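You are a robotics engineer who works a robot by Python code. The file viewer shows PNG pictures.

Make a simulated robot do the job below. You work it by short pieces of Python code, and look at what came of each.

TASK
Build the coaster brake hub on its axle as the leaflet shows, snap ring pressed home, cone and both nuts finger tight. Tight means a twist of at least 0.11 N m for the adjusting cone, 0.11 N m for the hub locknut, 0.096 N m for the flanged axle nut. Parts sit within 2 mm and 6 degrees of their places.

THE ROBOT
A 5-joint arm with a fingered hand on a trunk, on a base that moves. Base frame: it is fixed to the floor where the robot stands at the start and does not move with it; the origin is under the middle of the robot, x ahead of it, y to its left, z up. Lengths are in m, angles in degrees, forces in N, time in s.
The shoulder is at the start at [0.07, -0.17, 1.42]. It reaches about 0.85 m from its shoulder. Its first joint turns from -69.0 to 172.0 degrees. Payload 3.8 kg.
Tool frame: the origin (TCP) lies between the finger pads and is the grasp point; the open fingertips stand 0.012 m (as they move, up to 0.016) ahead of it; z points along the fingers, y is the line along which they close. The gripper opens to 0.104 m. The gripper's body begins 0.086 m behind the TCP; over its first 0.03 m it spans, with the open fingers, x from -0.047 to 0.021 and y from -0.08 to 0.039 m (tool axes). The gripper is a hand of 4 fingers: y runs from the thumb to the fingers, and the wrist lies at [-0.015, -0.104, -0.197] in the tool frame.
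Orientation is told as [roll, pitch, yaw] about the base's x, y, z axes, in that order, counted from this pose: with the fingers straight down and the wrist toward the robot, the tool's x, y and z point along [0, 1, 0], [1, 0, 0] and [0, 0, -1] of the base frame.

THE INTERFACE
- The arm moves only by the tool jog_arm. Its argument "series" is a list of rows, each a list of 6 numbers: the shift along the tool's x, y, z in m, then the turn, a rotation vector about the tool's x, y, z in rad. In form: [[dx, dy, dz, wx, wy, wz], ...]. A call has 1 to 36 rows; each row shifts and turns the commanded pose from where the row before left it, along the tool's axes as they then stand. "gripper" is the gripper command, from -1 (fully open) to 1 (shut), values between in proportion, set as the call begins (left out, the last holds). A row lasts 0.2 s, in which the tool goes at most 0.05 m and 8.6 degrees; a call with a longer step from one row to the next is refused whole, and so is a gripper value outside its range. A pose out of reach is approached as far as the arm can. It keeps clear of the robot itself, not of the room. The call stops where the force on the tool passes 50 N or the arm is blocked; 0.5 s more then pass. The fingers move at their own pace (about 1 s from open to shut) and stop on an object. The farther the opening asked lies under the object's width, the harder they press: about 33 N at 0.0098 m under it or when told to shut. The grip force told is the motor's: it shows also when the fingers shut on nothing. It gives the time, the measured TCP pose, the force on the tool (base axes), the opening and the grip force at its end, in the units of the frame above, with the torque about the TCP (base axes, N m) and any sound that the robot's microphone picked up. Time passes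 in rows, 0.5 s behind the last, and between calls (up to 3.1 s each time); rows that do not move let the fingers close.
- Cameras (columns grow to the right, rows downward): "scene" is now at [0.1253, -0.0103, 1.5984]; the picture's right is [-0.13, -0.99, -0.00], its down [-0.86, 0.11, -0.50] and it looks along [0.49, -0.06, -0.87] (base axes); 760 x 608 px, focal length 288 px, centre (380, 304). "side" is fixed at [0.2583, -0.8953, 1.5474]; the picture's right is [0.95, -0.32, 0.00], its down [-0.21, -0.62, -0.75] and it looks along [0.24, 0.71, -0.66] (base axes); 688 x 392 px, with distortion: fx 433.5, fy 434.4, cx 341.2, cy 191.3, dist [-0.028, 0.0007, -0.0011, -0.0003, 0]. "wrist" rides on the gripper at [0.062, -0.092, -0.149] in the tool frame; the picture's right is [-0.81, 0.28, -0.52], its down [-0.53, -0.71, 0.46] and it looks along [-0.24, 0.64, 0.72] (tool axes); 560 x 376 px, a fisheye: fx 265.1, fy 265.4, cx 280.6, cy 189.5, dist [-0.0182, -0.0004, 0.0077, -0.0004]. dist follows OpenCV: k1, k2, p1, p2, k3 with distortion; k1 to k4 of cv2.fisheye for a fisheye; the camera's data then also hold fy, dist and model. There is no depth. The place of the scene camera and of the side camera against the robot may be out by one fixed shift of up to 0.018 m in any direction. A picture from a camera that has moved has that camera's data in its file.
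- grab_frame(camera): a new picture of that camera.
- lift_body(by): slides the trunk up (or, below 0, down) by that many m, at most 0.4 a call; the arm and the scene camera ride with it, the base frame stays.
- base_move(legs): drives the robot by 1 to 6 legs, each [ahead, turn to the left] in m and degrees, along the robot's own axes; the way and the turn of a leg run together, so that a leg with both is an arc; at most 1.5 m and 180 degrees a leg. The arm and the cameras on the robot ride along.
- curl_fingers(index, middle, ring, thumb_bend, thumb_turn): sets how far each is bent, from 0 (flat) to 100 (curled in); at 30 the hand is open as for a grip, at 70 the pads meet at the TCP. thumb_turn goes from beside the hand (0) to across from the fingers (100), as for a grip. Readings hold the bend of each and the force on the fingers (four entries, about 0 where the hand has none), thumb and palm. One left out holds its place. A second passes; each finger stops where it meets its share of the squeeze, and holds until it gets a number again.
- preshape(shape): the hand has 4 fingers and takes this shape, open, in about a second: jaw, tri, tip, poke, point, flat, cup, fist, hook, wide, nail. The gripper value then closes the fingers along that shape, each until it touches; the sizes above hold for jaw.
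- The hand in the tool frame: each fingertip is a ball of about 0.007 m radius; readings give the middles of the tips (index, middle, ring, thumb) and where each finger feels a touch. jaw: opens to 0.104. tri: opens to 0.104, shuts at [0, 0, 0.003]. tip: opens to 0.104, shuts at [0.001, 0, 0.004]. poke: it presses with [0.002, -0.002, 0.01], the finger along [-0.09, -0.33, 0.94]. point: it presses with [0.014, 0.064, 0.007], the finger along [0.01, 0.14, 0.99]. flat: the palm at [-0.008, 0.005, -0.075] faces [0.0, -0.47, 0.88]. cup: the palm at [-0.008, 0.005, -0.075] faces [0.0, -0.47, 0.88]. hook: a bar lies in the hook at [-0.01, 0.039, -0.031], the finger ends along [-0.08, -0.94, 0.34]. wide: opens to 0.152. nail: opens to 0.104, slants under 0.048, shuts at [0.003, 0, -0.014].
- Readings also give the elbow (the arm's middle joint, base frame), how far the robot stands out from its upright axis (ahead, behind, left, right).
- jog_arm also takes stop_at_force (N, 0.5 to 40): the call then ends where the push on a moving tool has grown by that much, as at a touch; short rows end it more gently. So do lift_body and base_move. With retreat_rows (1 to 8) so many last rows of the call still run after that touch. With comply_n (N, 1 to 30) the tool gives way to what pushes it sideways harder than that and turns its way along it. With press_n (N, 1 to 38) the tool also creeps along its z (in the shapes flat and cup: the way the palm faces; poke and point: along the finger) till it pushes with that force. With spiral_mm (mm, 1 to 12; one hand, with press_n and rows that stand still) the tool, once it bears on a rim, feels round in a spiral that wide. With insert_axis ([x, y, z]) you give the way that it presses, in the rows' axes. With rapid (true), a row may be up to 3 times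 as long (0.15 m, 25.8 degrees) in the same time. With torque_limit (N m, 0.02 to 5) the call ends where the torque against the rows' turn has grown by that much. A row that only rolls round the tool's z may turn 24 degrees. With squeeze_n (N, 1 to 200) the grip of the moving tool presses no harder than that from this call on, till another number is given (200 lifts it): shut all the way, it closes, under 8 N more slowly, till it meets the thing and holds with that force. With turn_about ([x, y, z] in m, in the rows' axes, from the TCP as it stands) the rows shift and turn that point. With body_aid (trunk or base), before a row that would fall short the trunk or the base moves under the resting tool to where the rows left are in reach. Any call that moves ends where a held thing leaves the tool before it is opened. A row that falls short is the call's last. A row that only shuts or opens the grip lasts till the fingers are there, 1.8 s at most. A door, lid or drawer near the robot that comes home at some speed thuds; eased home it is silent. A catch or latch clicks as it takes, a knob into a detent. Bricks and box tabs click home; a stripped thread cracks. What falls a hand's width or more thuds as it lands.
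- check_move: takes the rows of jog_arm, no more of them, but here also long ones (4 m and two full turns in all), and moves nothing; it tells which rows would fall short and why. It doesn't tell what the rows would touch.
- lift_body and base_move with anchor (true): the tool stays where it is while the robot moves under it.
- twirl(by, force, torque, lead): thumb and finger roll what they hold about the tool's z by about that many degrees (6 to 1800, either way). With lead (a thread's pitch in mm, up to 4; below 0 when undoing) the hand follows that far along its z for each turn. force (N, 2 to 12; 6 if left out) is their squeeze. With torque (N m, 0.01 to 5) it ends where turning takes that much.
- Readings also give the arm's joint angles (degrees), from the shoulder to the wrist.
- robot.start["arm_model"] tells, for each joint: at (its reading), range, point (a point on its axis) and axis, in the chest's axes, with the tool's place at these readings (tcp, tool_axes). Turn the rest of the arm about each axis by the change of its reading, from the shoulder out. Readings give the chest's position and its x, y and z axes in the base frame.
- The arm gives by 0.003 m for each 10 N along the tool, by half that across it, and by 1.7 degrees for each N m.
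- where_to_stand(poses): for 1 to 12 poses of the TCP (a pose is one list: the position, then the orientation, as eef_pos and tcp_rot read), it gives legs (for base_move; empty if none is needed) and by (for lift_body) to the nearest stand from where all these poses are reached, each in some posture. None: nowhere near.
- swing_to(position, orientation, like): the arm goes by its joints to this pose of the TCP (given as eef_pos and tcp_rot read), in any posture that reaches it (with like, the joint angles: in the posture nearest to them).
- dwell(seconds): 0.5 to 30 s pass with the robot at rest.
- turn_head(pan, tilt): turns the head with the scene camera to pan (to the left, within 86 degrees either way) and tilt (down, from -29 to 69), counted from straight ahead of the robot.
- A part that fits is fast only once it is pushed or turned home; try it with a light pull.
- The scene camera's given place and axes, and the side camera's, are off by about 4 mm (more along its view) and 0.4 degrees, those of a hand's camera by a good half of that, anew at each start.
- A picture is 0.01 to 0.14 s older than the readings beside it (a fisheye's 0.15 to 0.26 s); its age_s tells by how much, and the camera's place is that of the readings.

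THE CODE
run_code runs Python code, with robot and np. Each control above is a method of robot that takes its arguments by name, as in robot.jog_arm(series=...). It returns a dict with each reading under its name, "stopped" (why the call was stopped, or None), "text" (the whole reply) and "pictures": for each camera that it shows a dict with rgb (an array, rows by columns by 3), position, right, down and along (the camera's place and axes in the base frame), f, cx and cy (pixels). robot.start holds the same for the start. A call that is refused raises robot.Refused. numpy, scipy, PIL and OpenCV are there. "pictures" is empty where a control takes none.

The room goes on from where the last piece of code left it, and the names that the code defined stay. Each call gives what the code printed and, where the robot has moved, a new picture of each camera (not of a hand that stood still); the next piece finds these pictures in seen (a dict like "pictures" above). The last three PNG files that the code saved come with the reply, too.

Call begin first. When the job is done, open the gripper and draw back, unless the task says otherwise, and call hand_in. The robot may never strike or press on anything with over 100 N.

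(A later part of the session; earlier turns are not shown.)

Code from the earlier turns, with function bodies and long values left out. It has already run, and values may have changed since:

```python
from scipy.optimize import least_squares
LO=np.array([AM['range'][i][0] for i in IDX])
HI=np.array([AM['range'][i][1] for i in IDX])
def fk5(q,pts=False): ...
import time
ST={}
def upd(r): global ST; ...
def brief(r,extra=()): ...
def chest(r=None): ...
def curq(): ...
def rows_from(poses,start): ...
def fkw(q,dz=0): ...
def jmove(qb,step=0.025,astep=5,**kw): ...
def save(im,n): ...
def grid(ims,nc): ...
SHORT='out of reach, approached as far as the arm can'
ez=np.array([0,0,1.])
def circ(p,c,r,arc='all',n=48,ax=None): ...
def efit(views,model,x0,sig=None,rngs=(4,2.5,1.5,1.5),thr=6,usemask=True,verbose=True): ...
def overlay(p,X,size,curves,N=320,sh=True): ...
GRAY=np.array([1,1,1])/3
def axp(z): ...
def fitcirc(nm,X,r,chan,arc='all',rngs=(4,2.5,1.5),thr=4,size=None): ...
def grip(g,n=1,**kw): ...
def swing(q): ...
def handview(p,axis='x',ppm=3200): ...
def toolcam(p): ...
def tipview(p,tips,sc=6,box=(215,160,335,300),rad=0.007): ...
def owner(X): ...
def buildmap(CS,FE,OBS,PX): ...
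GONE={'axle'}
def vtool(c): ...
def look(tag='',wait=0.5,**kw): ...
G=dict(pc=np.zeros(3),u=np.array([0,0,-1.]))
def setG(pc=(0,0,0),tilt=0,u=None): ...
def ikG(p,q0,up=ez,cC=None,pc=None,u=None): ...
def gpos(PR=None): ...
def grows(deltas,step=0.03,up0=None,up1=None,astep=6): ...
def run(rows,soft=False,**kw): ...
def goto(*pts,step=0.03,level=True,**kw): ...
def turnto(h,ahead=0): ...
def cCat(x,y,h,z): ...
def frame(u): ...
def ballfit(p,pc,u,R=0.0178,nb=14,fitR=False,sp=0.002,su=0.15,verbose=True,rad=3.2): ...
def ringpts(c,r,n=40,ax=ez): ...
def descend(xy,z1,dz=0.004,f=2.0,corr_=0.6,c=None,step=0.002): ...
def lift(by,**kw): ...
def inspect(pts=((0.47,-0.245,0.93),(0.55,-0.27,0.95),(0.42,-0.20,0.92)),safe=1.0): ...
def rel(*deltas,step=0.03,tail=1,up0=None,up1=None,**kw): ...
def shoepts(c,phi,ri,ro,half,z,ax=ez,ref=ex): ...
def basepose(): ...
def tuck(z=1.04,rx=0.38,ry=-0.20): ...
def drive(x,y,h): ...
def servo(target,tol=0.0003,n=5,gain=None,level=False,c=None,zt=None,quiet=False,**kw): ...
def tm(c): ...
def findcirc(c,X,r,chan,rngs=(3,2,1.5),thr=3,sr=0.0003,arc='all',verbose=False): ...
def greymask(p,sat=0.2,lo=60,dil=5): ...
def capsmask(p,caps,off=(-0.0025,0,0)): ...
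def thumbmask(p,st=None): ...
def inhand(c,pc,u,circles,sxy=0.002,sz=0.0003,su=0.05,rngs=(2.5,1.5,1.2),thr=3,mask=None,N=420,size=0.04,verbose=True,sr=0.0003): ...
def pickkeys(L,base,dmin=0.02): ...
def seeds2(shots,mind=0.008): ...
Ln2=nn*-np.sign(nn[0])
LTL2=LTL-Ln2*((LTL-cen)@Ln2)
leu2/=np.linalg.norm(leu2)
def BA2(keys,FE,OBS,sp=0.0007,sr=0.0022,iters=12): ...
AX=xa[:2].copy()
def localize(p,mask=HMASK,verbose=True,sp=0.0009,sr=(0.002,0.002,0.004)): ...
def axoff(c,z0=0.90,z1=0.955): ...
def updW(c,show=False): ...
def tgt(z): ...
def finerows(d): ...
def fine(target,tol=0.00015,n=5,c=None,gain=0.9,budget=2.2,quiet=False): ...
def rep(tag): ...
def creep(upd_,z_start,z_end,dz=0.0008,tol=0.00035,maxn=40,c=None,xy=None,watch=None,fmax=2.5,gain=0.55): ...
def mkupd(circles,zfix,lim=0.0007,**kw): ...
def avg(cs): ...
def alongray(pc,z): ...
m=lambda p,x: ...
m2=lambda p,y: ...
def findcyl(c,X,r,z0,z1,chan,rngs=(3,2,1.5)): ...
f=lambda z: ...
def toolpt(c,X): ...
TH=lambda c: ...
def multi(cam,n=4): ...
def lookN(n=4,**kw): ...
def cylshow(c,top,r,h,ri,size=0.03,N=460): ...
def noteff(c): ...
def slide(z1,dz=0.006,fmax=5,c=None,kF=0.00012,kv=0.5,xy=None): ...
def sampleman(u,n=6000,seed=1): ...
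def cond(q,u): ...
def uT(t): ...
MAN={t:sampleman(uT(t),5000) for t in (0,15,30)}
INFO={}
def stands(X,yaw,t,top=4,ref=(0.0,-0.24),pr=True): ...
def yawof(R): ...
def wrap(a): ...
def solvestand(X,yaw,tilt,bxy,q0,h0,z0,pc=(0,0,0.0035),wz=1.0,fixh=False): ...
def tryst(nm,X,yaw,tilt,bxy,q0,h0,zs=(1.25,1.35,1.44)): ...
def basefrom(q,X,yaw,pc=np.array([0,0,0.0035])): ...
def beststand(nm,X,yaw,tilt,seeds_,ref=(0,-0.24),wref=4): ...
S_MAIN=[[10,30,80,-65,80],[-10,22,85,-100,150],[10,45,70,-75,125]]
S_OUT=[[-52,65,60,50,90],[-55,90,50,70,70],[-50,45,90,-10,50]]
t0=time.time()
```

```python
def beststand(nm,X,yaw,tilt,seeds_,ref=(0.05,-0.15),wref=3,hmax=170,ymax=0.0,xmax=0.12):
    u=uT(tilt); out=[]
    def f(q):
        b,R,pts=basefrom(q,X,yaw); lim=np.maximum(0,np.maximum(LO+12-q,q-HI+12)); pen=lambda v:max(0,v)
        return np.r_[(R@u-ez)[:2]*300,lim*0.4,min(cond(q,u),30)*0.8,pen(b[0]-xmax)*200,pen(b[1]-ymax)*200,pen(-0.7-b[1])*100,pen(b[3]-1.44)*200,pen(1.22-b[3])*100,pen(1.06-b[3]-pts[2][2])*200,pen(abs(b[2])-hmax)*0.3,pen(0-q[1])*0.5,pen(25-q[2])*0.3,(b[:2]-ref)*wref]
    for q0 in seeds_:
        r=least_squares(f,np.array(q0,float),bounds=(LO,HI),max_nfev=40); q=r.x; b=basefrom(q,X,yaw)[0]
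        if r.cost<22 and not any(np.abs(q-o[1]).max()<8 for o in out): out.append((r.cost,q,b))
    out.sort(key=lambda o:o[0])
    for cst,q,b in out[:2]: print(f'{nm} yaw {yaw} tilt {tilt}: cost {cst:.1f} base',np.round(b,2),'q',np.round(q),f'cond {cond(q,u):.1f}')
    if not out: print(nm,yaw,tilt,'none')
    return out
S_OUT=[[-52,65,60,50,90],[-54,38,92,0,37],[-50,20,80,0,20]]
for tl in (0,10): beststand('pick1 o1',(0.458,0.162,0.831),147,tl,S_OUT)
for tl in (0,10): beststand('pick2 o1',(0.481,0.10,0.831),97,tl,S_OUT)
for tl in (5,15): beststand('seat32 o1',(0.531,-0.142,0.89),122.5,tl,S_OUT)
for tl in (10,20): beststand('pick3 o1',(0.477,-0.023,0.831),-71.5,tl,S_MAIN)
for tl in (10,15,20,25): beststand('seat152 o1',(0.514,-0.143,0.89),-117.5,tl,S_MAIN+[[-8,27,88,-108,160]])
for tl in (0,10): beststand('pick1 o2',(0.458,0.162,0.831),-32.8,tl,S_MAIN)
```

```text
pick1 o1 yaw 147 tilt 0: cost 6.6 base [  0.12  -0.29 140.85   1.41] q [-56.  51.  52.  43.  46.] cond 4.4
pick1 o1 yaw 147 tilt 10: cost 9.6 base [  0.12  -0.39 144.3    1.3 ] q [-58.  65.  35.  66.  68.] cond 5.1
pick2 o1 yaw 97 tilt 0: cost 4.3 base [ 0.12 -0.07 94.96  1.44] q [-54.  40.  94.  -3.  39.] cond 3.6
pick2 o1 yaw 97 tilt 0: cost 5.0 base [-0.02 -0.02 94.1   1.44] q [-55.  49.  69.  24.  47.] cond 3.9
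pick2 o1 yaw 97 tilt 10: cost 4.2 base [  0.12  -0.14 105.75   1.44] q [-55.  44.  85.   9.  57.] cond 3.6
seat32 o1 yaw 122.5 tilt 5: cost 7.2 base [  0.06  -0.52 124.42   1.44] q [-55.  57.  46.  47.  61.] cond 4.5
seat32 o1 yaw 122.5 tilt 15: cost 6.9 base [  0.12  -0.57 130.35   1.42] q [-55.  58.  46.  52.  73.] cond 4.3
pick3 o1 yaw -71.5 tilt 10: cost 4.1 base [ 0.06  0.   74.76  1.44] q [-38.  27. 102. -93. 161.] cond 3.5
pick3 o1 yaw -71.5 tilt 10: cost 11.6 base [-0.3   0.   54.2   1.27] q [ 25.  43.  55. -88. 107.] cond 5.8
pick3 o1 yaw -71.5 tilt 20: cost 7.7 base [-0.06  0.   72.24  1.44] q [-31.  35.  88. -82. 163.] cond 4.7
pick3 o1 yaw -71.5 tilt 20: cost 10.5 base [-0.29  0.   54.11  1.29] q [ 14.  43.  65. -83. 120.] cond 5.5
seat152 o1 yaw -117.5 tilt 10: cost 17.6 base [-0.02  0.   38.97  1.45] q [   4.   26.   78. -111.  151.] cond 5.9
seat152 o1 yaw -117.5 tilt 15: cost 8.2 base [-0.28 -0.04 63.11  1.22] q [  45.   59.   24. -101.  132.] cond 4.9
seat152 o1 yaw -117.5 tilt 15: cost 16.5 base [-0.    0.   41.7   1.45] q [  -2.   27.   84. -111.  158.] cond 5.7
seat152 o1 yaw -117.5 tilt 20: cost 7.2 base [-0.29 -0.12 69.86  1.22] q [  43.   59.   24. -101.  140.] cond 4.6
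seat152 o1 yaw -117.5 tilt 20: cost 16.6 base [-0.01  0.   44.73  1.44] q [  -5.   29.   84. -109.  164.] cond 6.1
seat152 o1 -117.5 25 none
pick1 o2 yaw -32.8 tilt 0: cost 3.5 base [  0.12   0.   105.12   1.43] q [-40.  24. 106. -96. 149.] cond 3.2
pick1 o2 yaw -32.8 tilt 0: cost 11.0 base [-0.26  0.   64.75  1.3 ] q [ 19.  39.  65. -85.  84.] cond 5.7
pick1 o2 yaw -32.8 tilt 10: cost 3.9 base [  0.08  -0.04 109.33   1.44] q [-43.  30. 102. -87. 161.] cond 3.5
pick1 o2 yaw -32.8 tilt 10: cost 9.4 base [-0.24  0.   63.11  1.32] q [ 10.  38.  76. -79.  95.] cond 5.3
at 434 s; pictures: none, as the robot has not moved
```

```python
HANDS=np.array([[0,0.03,0.003,.01],[0,-0.03,0.003,.01],[0,0.04,-0.035,.01],[0,-0.04,-0.02,.012],[0,-0.04,-0.06,.018],[-0.01,0.03,-0.033,.01],[-0.028,0.028,-0.035,.01],[-0.028,0.004,-0.035,.01],[0.01,0.028,-0.085,.014],[-0.033,0.022,-0.08,.014],[-0.012,-0.035,-0.11,.035],[-0.015,-0.07,-0.15,.042],[0.062,-0.092,-0.149,.022]])
def bodyspheres(q,cC=None):
    c,C=cC or chest(); P,R,pts=fk5(q,True); S=[np.r_[c+C@(P+R@h[:3]),h[3]] for h in HANDS]
    for t in np.linspace(0,1,7): S.append(np.r_[c+C@(pts[2]+(pts[3]-pts[2])*t),0.065-0.02*t])
    return np.array(S)
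def clear(q,cC=None):
    S=bodyspheres(q,cC); X=S[:,:3]; r=S[:,3]; d={}
    def cyl(c,rad,top): return (np.hypot(np.maximum(0,np.hypot(X[:,0]-c[0],X[:,1]-c[1])-rad),np.maximum(0,X[:,2]-top))-r).min()
    def box(x0,x1,y0,y1,top): return (np.sqrt(np.maximum(0,np.maximum(x0-X[:,0],X[:,0]-x1))**2+np.maximum(0,np.maximum(y0-X[:,1],X[:,1]-y1))**2+np.maximum(0,X[:,2]-top)**2)-r).min()
    d['axle']=cyl(AX,0.005,0.97); d['table']=box(0.38,0.85,-1.6,0.33,0.836); d['left']=box(-1,0.38,0.26,0.9,0.93); d['fork']=box(-0.25,0.02,0.3,0.6,1.08)
    if 'shell' not in GONE: d['shell']=cyl((0.58,-0.38),0.036,0.89)
    if 'driver' not in GONE: d['driver']=cyl((0.559,0.114),0.021,0.872)
    a_=np.clip((X-LTL2)@leu2,0,0.423); dn=np.cross(leu2,Ln2); dn*=-np.sign(dn[2]); b_=np.clip((X-LTL2)@dn,0,0.305)
    d['leaf']=(np.linalg.norm(X-(LTL2+a_[:,None]*leu2+b_[:,None]*dn),axis=1)-r).min(); d['wall']=(0.84-X[:,0]-r).min()
    return d
def pathclear(qa,qb,cC=None,n=25):
    D=[clear(qa+(qb-qa)*t,cC) for t in np.linspace(0,1,n)]; return {k:round(float(min(d[k] for d in D)),3) for k in D[0]}
def contq(q,Xa,Xb,cC=None,n=10):
    for t in np.linspace(0,1,n+1):
        q,e=ikG(np.array(Xa)*(1-t)+np.array(Xb)*t,q,cC=cC); assert e<1e-3,(t,e,q)
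    return q
def jcheck(qb):
    qa=curq(); poses=[fkw(qa+(qb-qa)*t) for t in np.linspace(0,1,31)[1:]]
    print(pathclear(qa,qb)); t=robot.check_move(series=rows_from(poses,fkw(qa)))['text'].split('\n')[0]; print(t); return t
def settrunk(z): 
    d=z-chest()[0][2]
    return lift(d) if abs(d)>0.002 else None
setG((0,0,0.0035),0); tuck(1.04); r=drive(0.05,-0.01,74)
SH3=np.array([0.477,-0.023,0.831]); bx,by,bh=basepose()
q,h,z,e=solvestand(SH3,-71.5,10,(bx,by),np.array([-38,27,102,-93,161.]),bh,1.44,wz=3); print(np.round(q),h,z,e,cond(q,uT(10)))
q,h,z,e=solvestand(SH3,-71.5,10,(bx,by),q,bh,1.44,wz=0.01,fixh=True); print(np.round(q),h,z,e,cond(q,uT(10))); qpick,zpick=q,z
setG((0,0,0.0035),10); cC=cCat(bx,by,bh,z)
for dz in (0.03,0.06,0.09,0.12,0.15):
    try: qq=contq(q,SH3,SH3+[0,0,dz],cC); print(dz,np.round(qq),round(yawof(cC[1]@fk5(qq)[1])),round(cond(qq,uT(10)),1),clear(qq,cC))
    except AssertionError as ex_: print(dz,ex_)
```

```text
base [ 0.042 -0.011 77.238] None
[-34.  28.  99. -93. 158.] 73.31202665150288 1.4400439655306099 1.0166589186941778e-05 3.6985046956214034
[-34.  26.  92. -87. 161.] 77.23814495824992 1.4688045224784034 1.8349720812867223 3.7061118818758807
0.03 [-39.  29. 101. -89. 159.] -65 3.6 {'axle': np.float64(0.0772415257735254), 'table': np.float64(0.015492403744917902), 'left': np.float64(0.1993879624825956), 'fork': np.float64(0.3993831809209784), 'shell': np.float64(0.28514432427446346), 'driver': np.float64(0.11255790194733505), 'leaf': np.float64(0.1686365013374529), 'wall': np.float64(0.3404320357272161)}
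0.06 [-44.  33. 108. -91. 158.] -60 3.9 {'axle': np.float64(0.0770529664132228), 'table': np.float64(0.04549240374491748), 'left': np.float64(0.21456458002135362), 'fork': np.float64(0.39901802626754695), 'shell': np.float64(0.2877235107030593), 'driver': np.float64(0.1182097225995676), 'leaf': np.float64(0.17782619895364005), 'wall': np.float64(0.33788205667271703)}
0.09 [-50.  37. 116. -91. 157.] -53 4.5 {'axle': np.float64(0.07746873779907146), 'table': np.float64(0.07549240374491763), 'left': np.float64(0.2300360520421025), 'fork': np.float64(0.4015499800870756), 'shell': np.float64(0.29375180444159854), 'driver': np.float64(0.12890920393422747), 'leaf': np.float64(0.18996834636802606), 'wall': np.float64(0.33457653260595804)}
0.12 [-56.  43. 123. -91. 158.] -47 5.5 {'axle': np.float64(0.0806365783424532), 'table': np.float64(0.10549240374481196), 'left': np.float64(0.2492413872849071), 'fork': np.float64(0.4079556737158102), 'shell': np.float64(0.30014682071414717), 'driver': np.float64(0.1451147155042827), 'leaf': np.float64(0.2024031141408185), 'wall': np.float64(0.3305600864341211)}
0.15 [-63.  50. 129. -90. 162.] -40 7.1 {'axle': np.float64(0.0881287307327528), 'table': np.float64(0.13549240374491733), 'left': np.float64(0.2660756827036485), 'fork': np.float64(0.4181426121499343), 'shell': np.float64(0.30864923007822204), 'driver': np.float64(0.16515445554202543), 'leaf': np.float64(0.21517718352477036), 'wall': np.float64(0.32676050032335635)}
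at 451 s; pictures: scene, wrist, side
```

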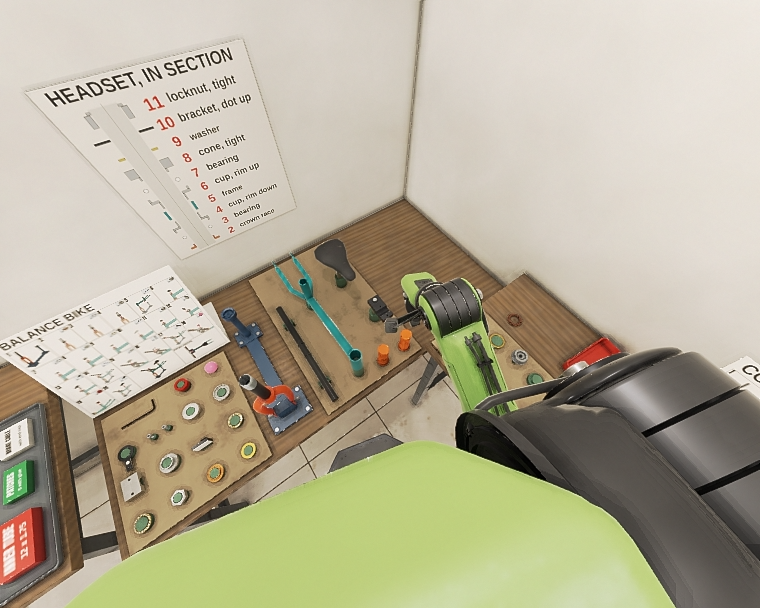

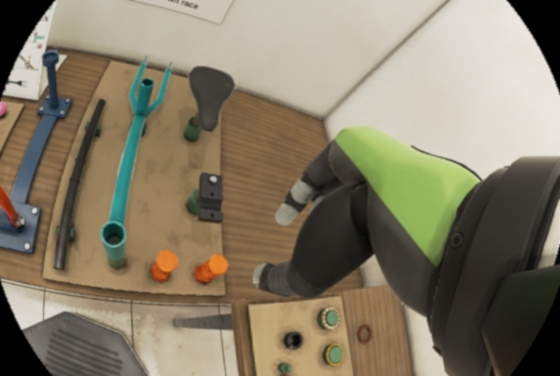

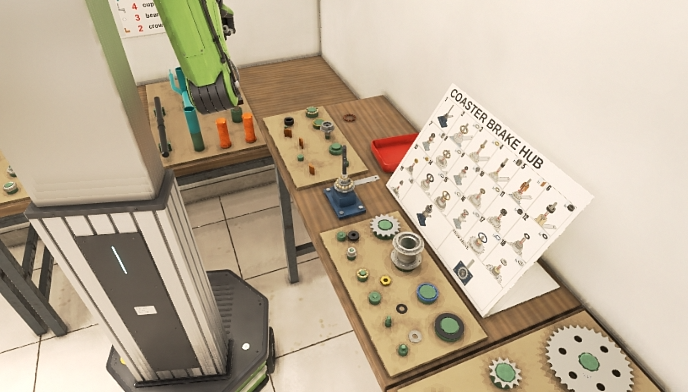

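```python
r=turnto(73); bx,by,bh=basepose(); print(bx,by,bh)
q,h,z,e=solvestand(SH3,-71.5,10,(bx,by),qpick,bh,1.44,wz=0.01,fixh=True); print(np.round(q),h,z,e); qpick,zpick=q,z
SE152=np.r_[AX+0.0101*np.array([np.cos(np.radians(152.5)),np.sin(np.radians(152.5))]),0.890]
for z0 in (1.42,1.46):
  for tl in (14,19):
    q2,h2,z2,e2=solvestand(SE152,-117.5,tl,(bx,by),np.array([-8,27,88,-108,160.]),45,z0,wz=1); print(tl,np.round(q2),round(h2),round(z2,3),round(e2,2),round(cond(q2,uT(tl)),1))
settrunk(1.47)
qhi=contq(qpick,SH3,SH3+[0,0,0.09],cCat(bx,by,bh,zpick)); jcheck(qhi)
```

```text
0.0416 -0.0121 72.83703464153336
[-34.  28. 100. -94. 157.] 72.83703464153336 1.4354772069388466 9.969846316279602e-06
14 [  -8.   25.   89. -112.  162.] 43 1.46 0.01 4.6
19 [ -12.   26.   91. -111.  169.] 47 1.46 0.01 4.6
14 [  -8.   25.   89. -112.  162.] 43 1.46 0.01 4.6
19 [ -12.   26.   91. -111.  169.] 47 1.46 0.01 4.6
{'axle': 0.08, 'table': 0.103, 'left': 0.076, 'fork': 0.259, 'shell': 0.302, 'driver': 0.119, 'leaf': 0.205, 'wall': 0.334}
every row is in reach
at 453 s; pictures: scene, wrist, side
```

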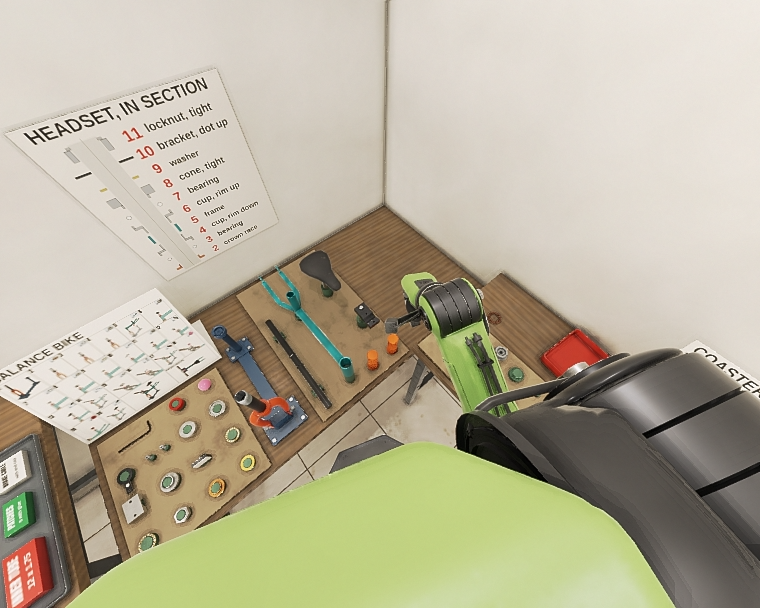

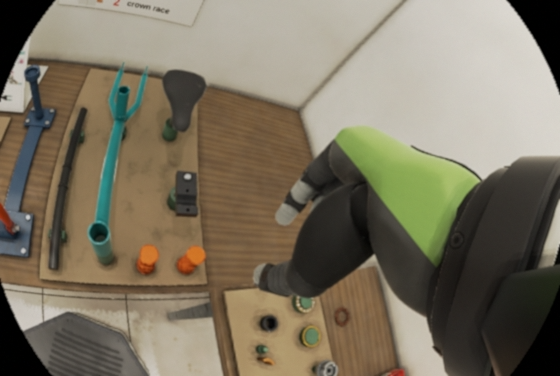

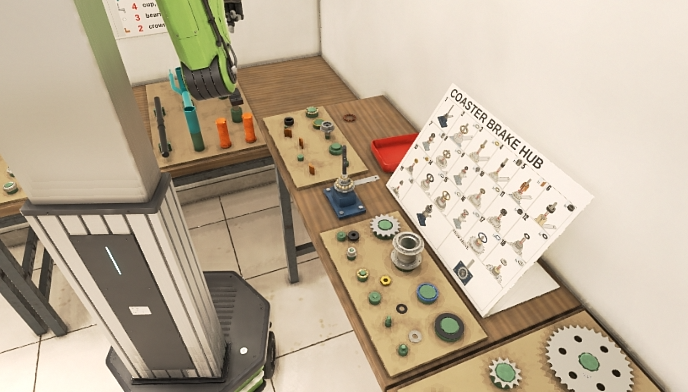

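```python
r=jmove(qhi); brief(r,['joint angles']); c=look()
def sweepclear(q,h0,h1,z=None):
    bx,by,_=basepose(); z=z or chest()[0][2]; D=[clear(q,cCat(bx,by,h,z)) for h in np.linspace(h0,h1,15)]; return {k:round(float(min(d[k] for d in D)),3) for k in D[0]}
def dirv(a): return np.array([np.cos(np.radians(a)),np.sin(np.radians(a)),0])
setG((0,0,0.0035),14)
qs,hs,zs,e2=solvestand(SE152,-117.5,14,(bx,by),np.array([-8,27,88,-108,160.]),41.5,1.47,wz=0.01,fixh=True); print(np.round(qs),hs,zs,e2)
qs,hs,zs,e2=solvestand(SE152,-117.5,14,(bx,by),qs,44,1.47,wz=0.01,fixh=True); print(np.round(qs),hs,zs,e2)
cC=cCat(bx,by,44,1.47)
for d,dz in ((0,0),(0.02,0.005),(0.04,0.01),(0.06,0.02),(0.08,0.02)):
    try: qq=contq(qs,SE152,SE152+d*dirv(152.5)+[0,0,dz],cC); print(d,np.round(qq),round(yawof(cC[1]@fk5(qq)[1])),round(cond(qq,uT(14)),1),{k:round(v,3) for k,v in clear(qq,cC).items() if k in('axle','table','leaf')})
    except AssertionError as ex_: print(d,ex_)
qout=contq(qs,SE152,SE152+0.06*dirv(152.5)+[0,0,0.02],cC); print(pathclear(curq(),qout),sweepclear(qout,bh,44))
```

```text
time:458.7 | stopped:None | eef_pos:[0.4772, -0.0222, 0.9558] | tcp_rot:[9.9, 0.0, -51.3] | ft_force:[-0.4, 0.1, 0.4] | ft_torque:[0.01, 0.05, 0.01] | opening:0.0335 | grip_force:0.1 | joint angles:[-48.8, 40.1, 0.0, 122.8, 0.0, -96.3, 153.0]
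 loc n=20 med=0.12 w=[ 0.1 -0.4  0.6 -0.9 -0.6 -0.5] sdTCP=[0.27 0.25 0.4 ]
[  -7.   25.   92. -115.  160.] 41.5 1.4450787129848985 3.1825600618648733
[  -8.   25.   88. -111.  163.] 44.0 1.4673371586521142 1.7479444319804516
0 [  -9.   25.   88. -110.  162.] -116 4.6 {'axle': np.float64(0.016), 'table': np.float64(0.044), 'leaf': np.float64(0.133)}
0.02 [  -9.   23.   91. -113.  165.] -119 4.3 {'axle': np.float64(0.027), 'table': np.float64(0.049), 'leaf': np.float64(0.15)}
0.04 (np.float64(0.9), np.float64(0.0019245715818615864), array([ -10.485 ,   21.8026,   93.2017, -115.    ,  166.7401]))
0.06 (np.float64(0.6000000000000001), np.float64(0.0030483361528356465), array([ -11.0567,   22.0865,   94.324 , -115.    ,  166.0222]))
0.08 (np.float64(0.5), np.float64(0.003483756122038181), array([ -11.05  ,   21.6003,   94.112 , -115.    ,  166.8029]))
Traceback (most recent call last):
  File "code70", line 13, in <module>
    qout=contq(qs,SE152,SE152+0.06*dirv(152.5)+[0,0,0.02],cC); print(pathclear(curq(),qout),sweepclear(qout,bh,44))
  File "code68", line 21, in contq
    q,e=ikG(np.array(Xa)*(1-t)+np.array(Xb)*t,q,cC=cC); assert e<1e-3,(t,e,q)
                                                               ^^^^^^
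AssertionError: (np.float64(0.6000000000000001), np.float64(0.0030483361528356465), array([ -11.0567,   22.0865,   94.324 , -115.    ,  166.0222]))
at 459 s; pictures: scene, wrist, side
```

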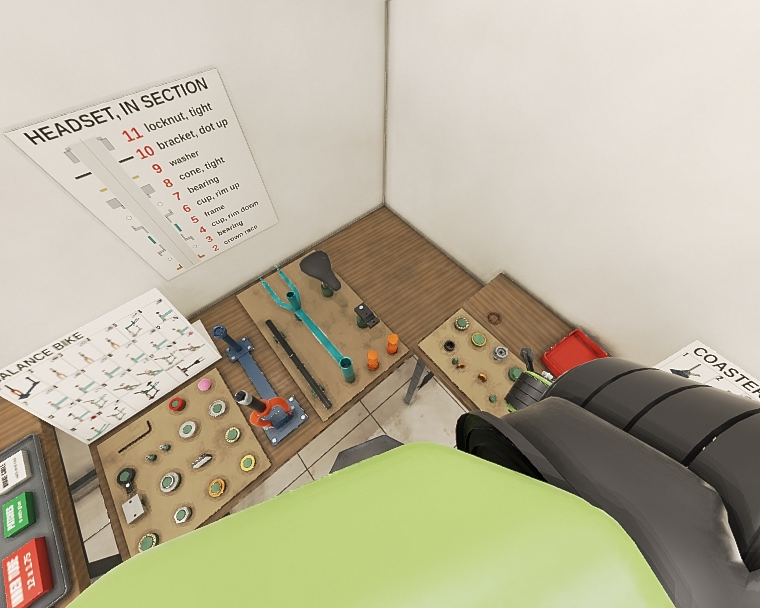

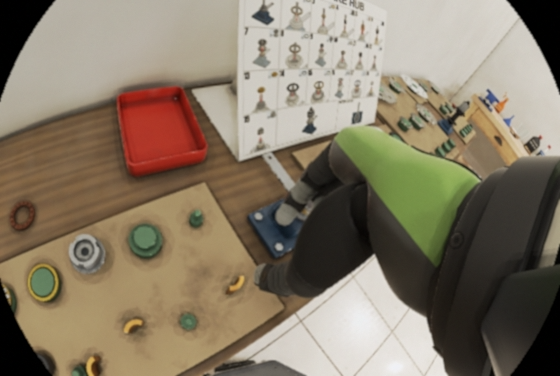

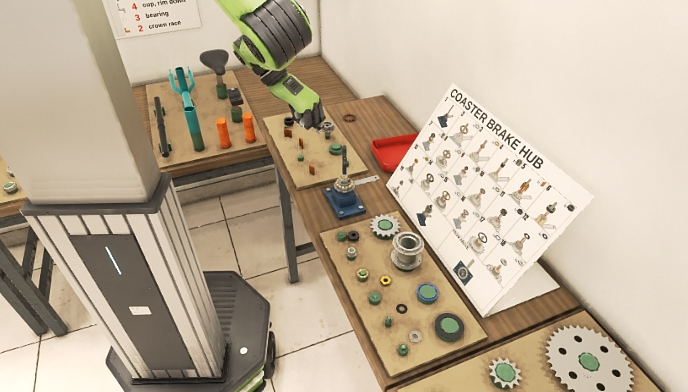

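```python
def iksoft(p,q0,cC=None,margin=4,w=0.02):
    c,C=cC or chest(); pl=C.T@(np.array(p,float)-c)
    def f(q):
        P,R=fk5(q); return np.r_[P+R@G['pc']-pl,w*(R@G['u']-ez),(q-q0)*2e-5]
    r=least_squares(f,np.clip(q0,LO+margin+.01,HI-margin-.01),bounds=(LO+margin,HI-margin),x_scale=50); return r.x
setG((0,0,0.0035),12)
for h_ in (43,44,45):
    qs,hs,zs,e2=solvestand(SE152,-117.5,12,(bx,by),qs,h_,1.47,wz=0.01,fixh=True); print(np.round(qs),hs,round(zs,3),round(e2,2))
qs,hs,zs,e2=solvestand(SE152,-117.5,12,(bx,by),qs,43,1.47,wz=0.01,fixh=True)
cC=cCat(bx,by,43,1.47); q=qs; WP=[]
for d,dz in ((0.005,0.002),(0.02,0.006),(0.04,0.01),(0.06,0.02)):
    q=iksoft(SE152+d*dirv(152.5)+[0,0,dz],q,cC); WP.append(q); R=cC[1]@fk5(q)[1]
    print(d,np.round(q),round(yawof(R)),np.degrees(R@G['u'])[:2].round(1),{k:round(v,3) for k,v in clear(q,cC).items() if k in('axle','table','leaf')})
jcheck(WP[-1]); print(sweepclear(WP[-1],bh,43))
```

```text
[  -7.   24.   86. -111.  160.] 43.0 1.47 2.56
[  -7.   24.   84. -109.  161.] 44.0 1.479 4.52
[  -7.   24.   82. -107.  162.] 45.0 1.487 6.4
0.005 [  -8.   24.   88. -111.  159.] -115 [-0.  -0.1] {'axle': np.float64(0.018), 'table': np.float64(0.046), 'leaf': np.float64(0.138)}
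0.02 [ -11.   23.   93. -111.  159.] -113 [-0.1 -1.9] {'axle': np.float64(0.026), 'table': np.float64(0.05), 'leaf': np.float64(0.154)}
0.04 [ -14.   22.   99. -111.  158.] -111 [-0.1 -4.1] {'axle': np.float64(0.04), 'table': np.float64(0.052), 'leaf': np.float64(0.174)}
0.06 [ -18.   22.  105. -111.  156.] -107 [ 0.4 -6.8] {'axle': np.float64(0.056), 'table': np.float64(0.061), 'leaf': np.float64(0.197)}
{'axle': 0.081, 'table': 0.06, 'left': 0.122, 'fork': 0.347, 'shell': 0.303, 'driver': 0.079, 'leaf': 0.204, 'wall': 0.333}
every row is in reach
{'axle': 0.054, 'table': 0.06, 'left': 0.122, 'fork': 0.347, 'shell': 0.223, 'driver': 0.078, 'leaf': 0.197, 'wall': 0.3}
at 459 s; pictures: scene, wrist, side
```

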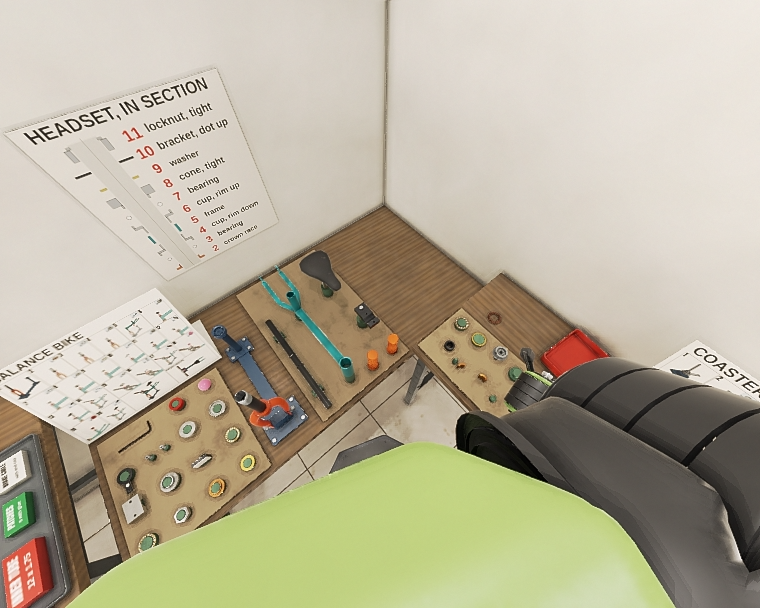

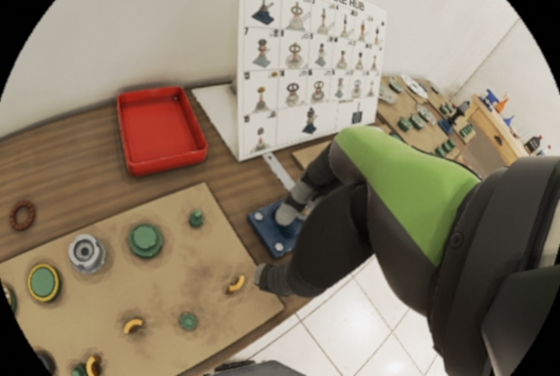

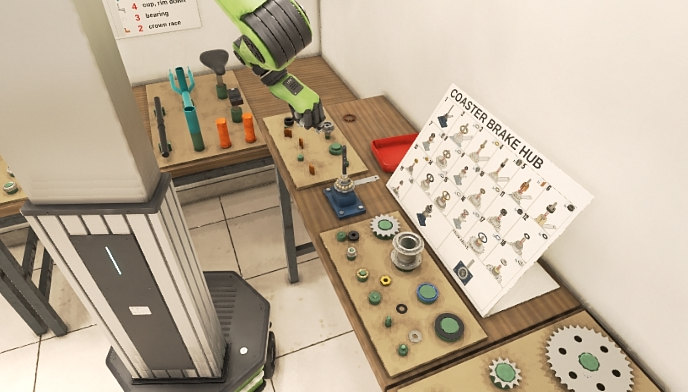

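```python
r=upd(robot.base_move(legs=[[0.035,0]])); bx,by,bh=basepose(); print(bx,by,bh)
setG((0,0,0.0035),14)
for h_ in (39,40,41,42,43):
    qs,hs,zs,e2=solvestand(SE152,-117.5,14,(bx,by),qs,h_,1.47,wz=0.01,fixh=True); print(np.round(qs),hs,round(zs,3),round(e2,2))
q,h,z,e=solvestand(SH3,-71.5,10,(bx,by),qpick,bh,1.44,wz=3); print(np.round(q),h,z,e)
```

```text
0.0517 0.0201 72.82986921863035
[ -10.   26.   96. -115.  159.] 39.0 1.438 0.9
[ -10.   26.   93. -112.  160.] 40.0 1.453 0.03
[ -11.   25.   90. -110.  161.] 41.0 1.465 1.14
[ -11.   25.   88. -108.  162.] 42.0 1.473 2.94
[ -11.   25.   87. -107.  163.] 43.0 1.481 4.67
[-39.  28. 101. -91. 160.] 72.87980346577348 1.4399993627415184 9.969888738918587e-06
at 461 s; pictures: scene, wrist, side
```

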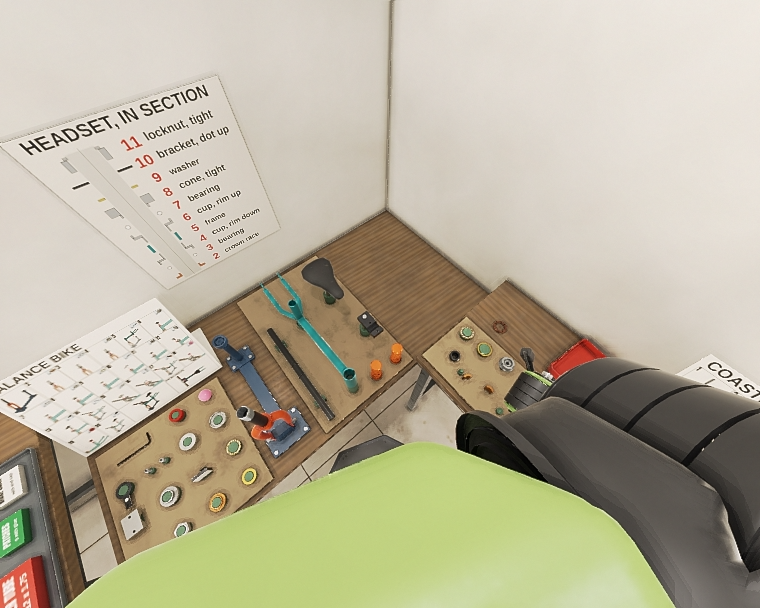

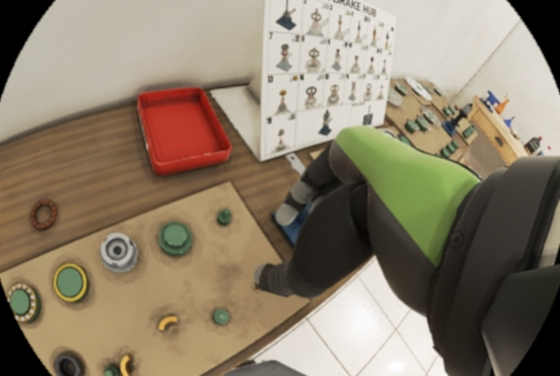

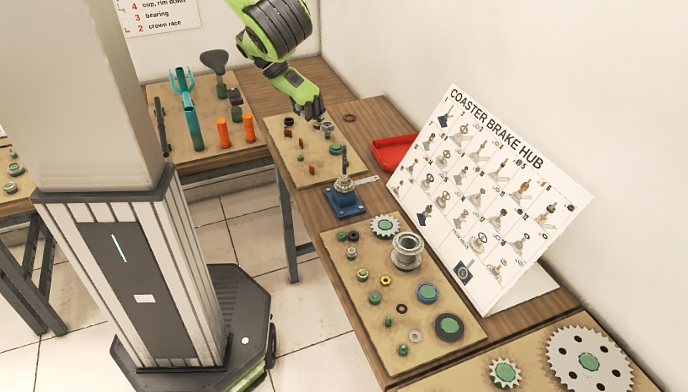

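```python
for h_ in (39,41,43):
    row=[]
    for z_ in (1.45,1.465,1.48):
        cC=cCat(bx,by,h_,z_); q,e=ikG(SE152,qs,cC=cC); row.append((round(yawof(cC[1]@fk5(q)[1]),1),round(q[3]),round(q[4]),round(e*1000,1)))
    print(h_,row)
def wps(S,az,q,cC=None,steps=((0.005,0.002),(0.02,0.006),(0.04,0.01),(0.06,0.02))):
    W=[]
    for d,dz in steps: q=iksoft(S+d*dirv(az)+[0,0,dz],q,cC,margin=3); W.append(q)
    return W
settrunk(1.462)
cC=cCat(bx,by,40.5,1.462); qs,e=ikG(SE152,qs,cC=cC); WP=wps(SE152,152.5,qs,cC)
print(sweepclear(WP[-1],bh,40.5)); assert 'every' in jcheck(WP[-1])
jmove(WP[-1]); grip(0.5,1); r=turnto(40.5); print(basepose())
qs,e=ikG(SE152,qs); WP=wps(SE152,152.5,qs); V=[]
for q in WP[::-1]:
    r=jmove(q,step=0.008,stop_at_force=3); c=look(); V.append(c); print(gpos(vtool(c)),yawof(vtool(c)[1]),r['stopped'],r.get(SHORT),ST['finger forces'])
    if r['stopped']: break
```

```text
39 [(np.float64(-120.4), -114, 161, np.float64(0.0)), (np.float64(-122.7), -112, 163, np.float64(0.0)), (np.float64(-124.9), -110, 164, np.float64(0.0))]
41 [(np.float64(-113.6), -111, 158, np.float64(0.0)), (np.float64(-116.4), -109, 160, np.float64(0.0)), (np.float64(-118.9), -108, 162, np.float64(0.0))]
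43 [(np.float64(-106.5), -108, 156, np.float64(0.0)), (np.float64(-109.8), -107, 158, np.float64(0.0)), (np.float64(-112.8), -105, 160, np.float64(0.0))]
{'axle': 0.055, 'table': 0.064, 'left': 0.114, 'fork': 0.349, 'shell': 0.226, 'driver': 0.065, 'leaf': 0.196, 'wall': 0.296}
{'axle': 0.108, 'table': 0.064, 'left': 0.114, 'fork': 0.349, 'shell': 0.328, 'driver': 0.065, 'leaf': 0.208, 'wall': 0.323}
every row is in reach
(np.float64(0.0523), np.float64(0.0212), np.float64(40.70135225376228))
 loc n=48 med=0.10 w=[-1.2 -1.6  0.8  0.3  0.4  0.6] sdTCP=[0.16 0.21 0.26]
(array([ 0.4605, -0.1188,  0.9111]), array([-0.0009, -0.0952,  0.9955])) -112.0955981373904 None None [0.0, 0.1, 0.0, 0.0, 0.0, 0.1]
 loc n=46 med=0.10 w=[-1.5 -2.5 -0.  -0.5  1.3 -0.1] sdTCP=[0.14 0.2  0.27]
(array([ 0.4783, -0.1278,  0.9013]), array([-0.0007, -0.0474,  0.9988])) -115.85649924126822 None None [0.0, 0.1, 0.0, 0.0, 0.1, 0.1]
 loc n=48 med=0.10 w=[-0.1 -2.2  0.7  0.4  0.3 -2.2] sdTCP=[0.12 0.16 0.22]
(array([ 0.4958, -0.1372,  0.8974]), array([-0.0036, -0.0107,  0.9999])) -117.62974650960287 None None [0.0, 0.0, 0.0, 0.1, 0.0, 0.1]
 loc n=50 med=0.10 w=[-0.9 -2.   0.6  0.2  1.4 -0. ] sdTCP=[0.12 0.15 0.18]
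(array([ 0.5081, -0.1443,  0.8924]), array([-0.0013,  0.0019,  1.    ])) -117.46058382264961 None None [0.0, 0.1, 0.0, 0.1, 0.1, 0.1]
at 473 s; pictures: scene, wrist, side
```

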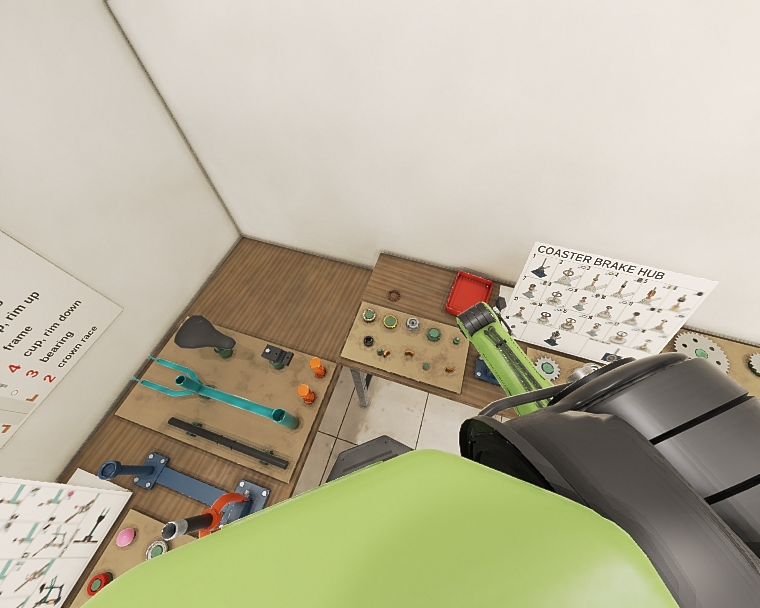

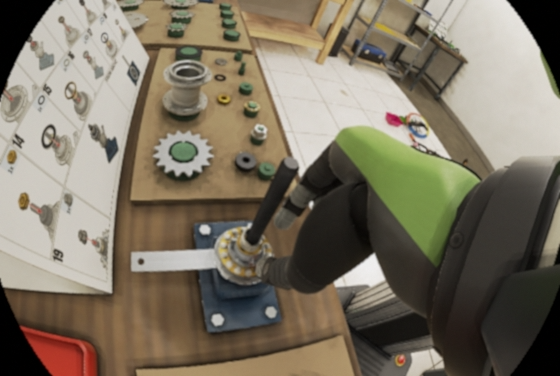

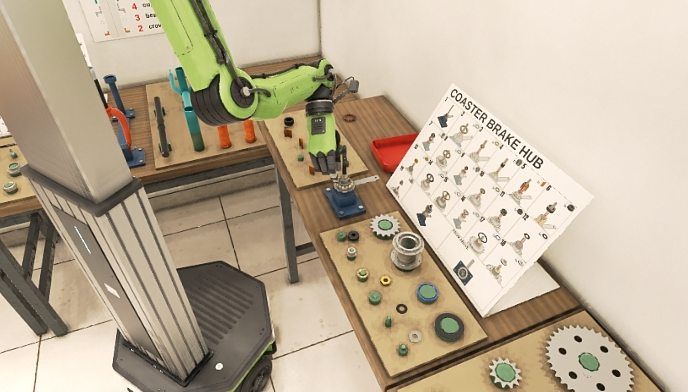

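```python
ZL=0.8675
def conecheck(c,size=0.06,N=460):
    m=lambda p,x:[(circ(p,np.r_[x[:2],0.8560],x[2],(-120,120)),-GRAY)]
    x=efit([tm(c)],m,[AX[0],AX[1],0.025],sig=[.002,.002,.0003],rngs=(2,1.5),verbose=False); print(' flange off',np.round((x[:2]-AX)*1000,2),round(x[2]*1000,2),'axle side off',axoff(c))
    return overlay(c,axp(0.872),size,[ringpts(axp(0.856),0.025),ringpts(axp(ZL),0.0144),ringpts(axp(0.8783),0.0101,24)]+[np.array([axp(0.8755)+r_*dirv(a_) for r_ in(0.011,0.0125,0.014)]) for a_ in(92.5,212.5,332.5)],N)
ims=[conecheck(V[1]),conecheck(V[-1])]
for q in WP[1:]: jmove(q,step=0.015)
r=turnto(72.5); bx,by,bh=basepose(); setG((0,0,0.0035),10)
qpick,h,zpick,e=solvestand(SH3,-71.5,10,(bx,by),qpick,bh,1.44,wz=0.01,fixh=True); print(np.round(qpick),bh,zpick,e)
qh=contq(qpick,SH3,SH3+[0,0,0.04],cCat(bx,by,bh,zpick)); jcheck(qh); jmove(qh); settrunk(zpick); grip(0.36,2); c=look(); print(gpos(vtool(c)),yawof(vtool(c)[1]))
RI,RO,HALF=0.01055,0.01555,np.radians(49.5); SCH=np.array([-1.,-0.3,0.6]); HS_=0.0252; ZST=0.8348
def shoemodel(c0,phi,z): return [(cv,SCH) for cv in shoepts(c0,phi,RI,RO,HALF,z)]
def findshoe(c,mid,phi,z=ZST,rngs=(3,2,1.5,1.2),verbose=False,sz=1e-5):
    m=lambda p,x:shoemodel(np.r_[x[:2]-0.0133*dirv(np.degrees(x[2]*100))[:2],0],x[2]*100,x[3])
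    x=efit([tm(k) for k in (c if isinstance(c,list) else [c])],m,[mid[0],mid[1],np.radians(phi)/100,z],sig=[.003,.003,.002,sz],rngs=rngs,thr=3,verbose=verbose)
    ph=np.degrees(x[2]*100); return np.r_[x[:2]-0.0133*dirv(ph)[:2],x[3]],ph
def shoecurves(C,ph,full=True):
    cur=[cv[0] for cv in shoepts(np.r_[C[:2],0],np.radians(ph),RI,RO,HALF,C[2])]
    if full: cur+=[cv[0] for cv in shoepts(np.r_[C[:2],0],np.radians(ph),RI,RO,HALF,C[2]-HS_)]
    return cur
C3,ph3=findshoe(c,(0.4738,-0.0235),198.5,verbose=True); print(C3,ph3)
ims.append(overlay(c,C3+0.012*dirv(ph3)-[0,0,0.012],0.05,shoecurves(C3,ph3),460)); save(grid(ims,3),'a.png')
```

```text
flange off [0.02 0.26] 25.45 axle side off [-0.08  4.55]
 flange off [0.   0.52] 25.37 axle side off [-0.17  4.55]
[-39.  28. 102. -92. 160.] 72.42209543566369 1.4350653157385735 9.969846372080994e-06
{'axle': 0.077, 'table': 0.052, 'left': 0.12, 'fork': 0.352, 'shell': 0.289, 'driver': 0.064, 'leaf': 0.183, 'wall': 0.331}
every row is in reach
 loc n=11 med=0.08 w=[-0.  -2.2 -0.3 -2.4 -0.7  1. ] sdTCP=[0.1  0.15 0.35]
(array([ 0.4784, -0.0242,  0.8732]), array([-0.0037,  0.0024,  0.9999])) -64.01606224894245
  fit [473.81 -23.13  34.54 834.8 ] sd [0.1  0.19 0.19 0.01] n 15/30 med 0.08px
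[ 0.4865 -0.019   0.8348] 197.91870554022532
at 482 s; pictures: scene, wrist, side, a.png
```

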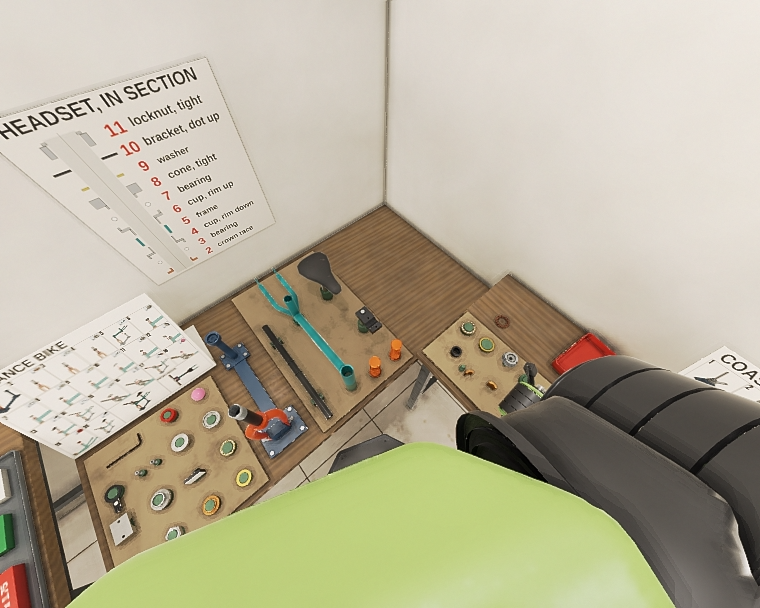

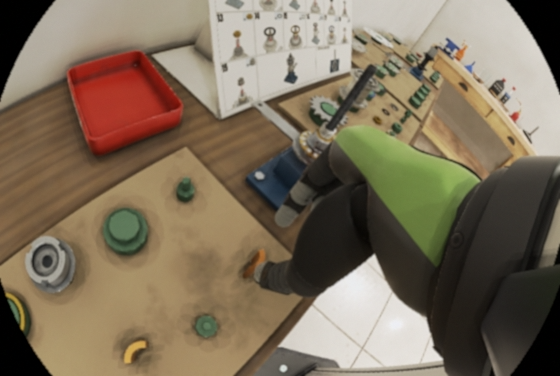

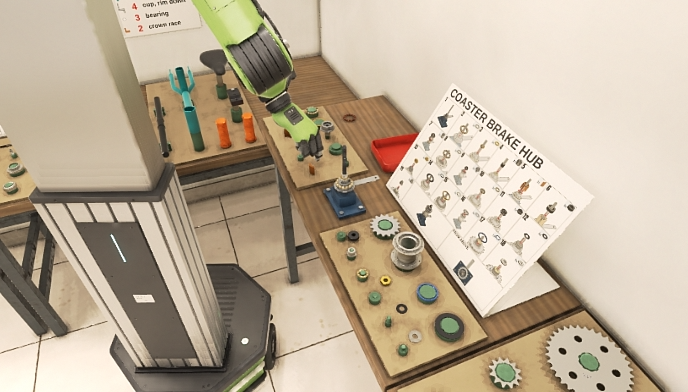

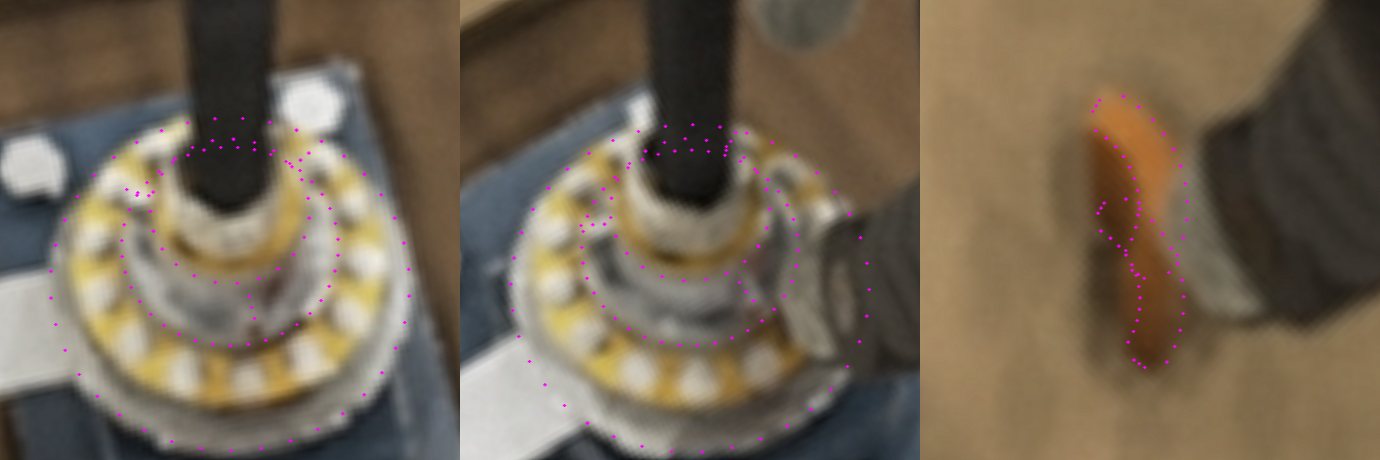

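```python
setG((-0.0014,-0.0009,0.0035),10)
def shoetgt(mid,phi,dz,out=0.0108):
    def f(c):
        C,ph=findshoe(c,mid,phi); c['shoe']=(C,ph); return C+out*dirv(ph)+[0,0,dz]
    return f
M3=(0.4738,-0.0232)
c=servo(C3+0.0108*dirv(ph3)+[0,0,0.012],0.0008,2,level=True,zt=0.002)
c=servo(shoetgt(M3,198.2,-0.003),0.0005,6,zt=0.0007,step=0.003,level=True)
C3,ph3=c['shoe']; print(C3,ph3,'yaw err',wrap(yawof(vtool(c)[1])-(ph3+90))); brief(ST,['fingertips','joint angles'])
save(np.hstack([overlay(c,C3+0.012*dirv(ph3)-[0,0,0.006],0.06,shoecurves(C3,ph3),600),tipview(c,np.array(ST['fingertips'])[[0,3]],sc=6,box=(235,190,325,290))]),'a.png')
```

```text
servo 0: err mm [ -0.6    1.63 -26.16] tilt deg [-0.23  0.11] n 12 F [-0.2, 0.1, 0.2] 
  servo 1: err mm [-0.18  1.16 -0.83] tilt deg [-0.18 -0.02] n 8 F [0.1, 1.0, 0.2] 
  servo 2: err mm [-0.92  1.05 -0.43] tilt deg [-0.33  0.04] n 8 F [-0.9, -0.5, 0.1] 
  servo 0: err mm [ -0.79   0.65 -15.44] tilt deg [-0.34  0.04] n 8 F [0.0, 0.2, -1.0] ('target', array([476.4, -22.7, 831.8]))
  servo 1: err mm [ 0.37 -0.48 -1.71] tilt deg [-0.12  0.08] n 7 F [0.3, -0.4, 1.0] ('target', array([476.1, -22.8, 831.8]))
  servo 2: err mm [ 0.62 -1.32 -1.66] tilt deg [-0.14  0.06] n 8 F [0.2, 0.1, -0.3] ('target', array([476.6, -23.7, 831.8]))
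  servo 3: err mm [-0.8   0.96  0.09] tilt deg [-0.25  0.12] n 8 F [0.4, -0.3, 0.3] ('target', array([476.2, -22.3, 831.8]))
  servo 4: err mm [-0.25  0.73  0.32] tilt deg [-0.33  0.09] n 10 F [-0.3, -0.5, -0.9] ('target', array([476.2, -22.2, 831.8]))
  servo 5: err mm [-0.28  1.03  0.85] tilt deg [-0.03  0.06] n 10 F [-0.8, 0.4, 0.8] ('target', array([476.5, -21.9, 831.8]))
  servo 6: err mm [ 0.55 -0.47  0.01] tilt deg [-0.05  0.07] n 8 F [0.6, 0.3, 0.6] ('target', array([476.6, -23. , 831.8]))
[ 0.4865 -0.0187  0.8348] 203.56691683659074 yaw err -5.261368168415061
time:492.7 | stopped:None | eef_pos:[0.4748, -0.021, 0.8341] | tcp_rot:[9.9, 0.1, -71.8] | ft_force:[0.6, 0.3, 0.6] | ft_torque:[0.03, 0.0, 0.02] | opening:0.0309 | grip_force:0.1 | fingertips:[[0.0003, 0.0231, 0.0043], [-0.0084, -0.004, -0.0476], [-0.0241, -0.0075, -0.0552], [0.0004, -0.0245, 0.0033]] | joint angles:[-38.6, 28.1, 0.0, 101.7, 0.0, -91.7, 159.6]
at 493 s; pictures: scene, wrist, side, a.png
```

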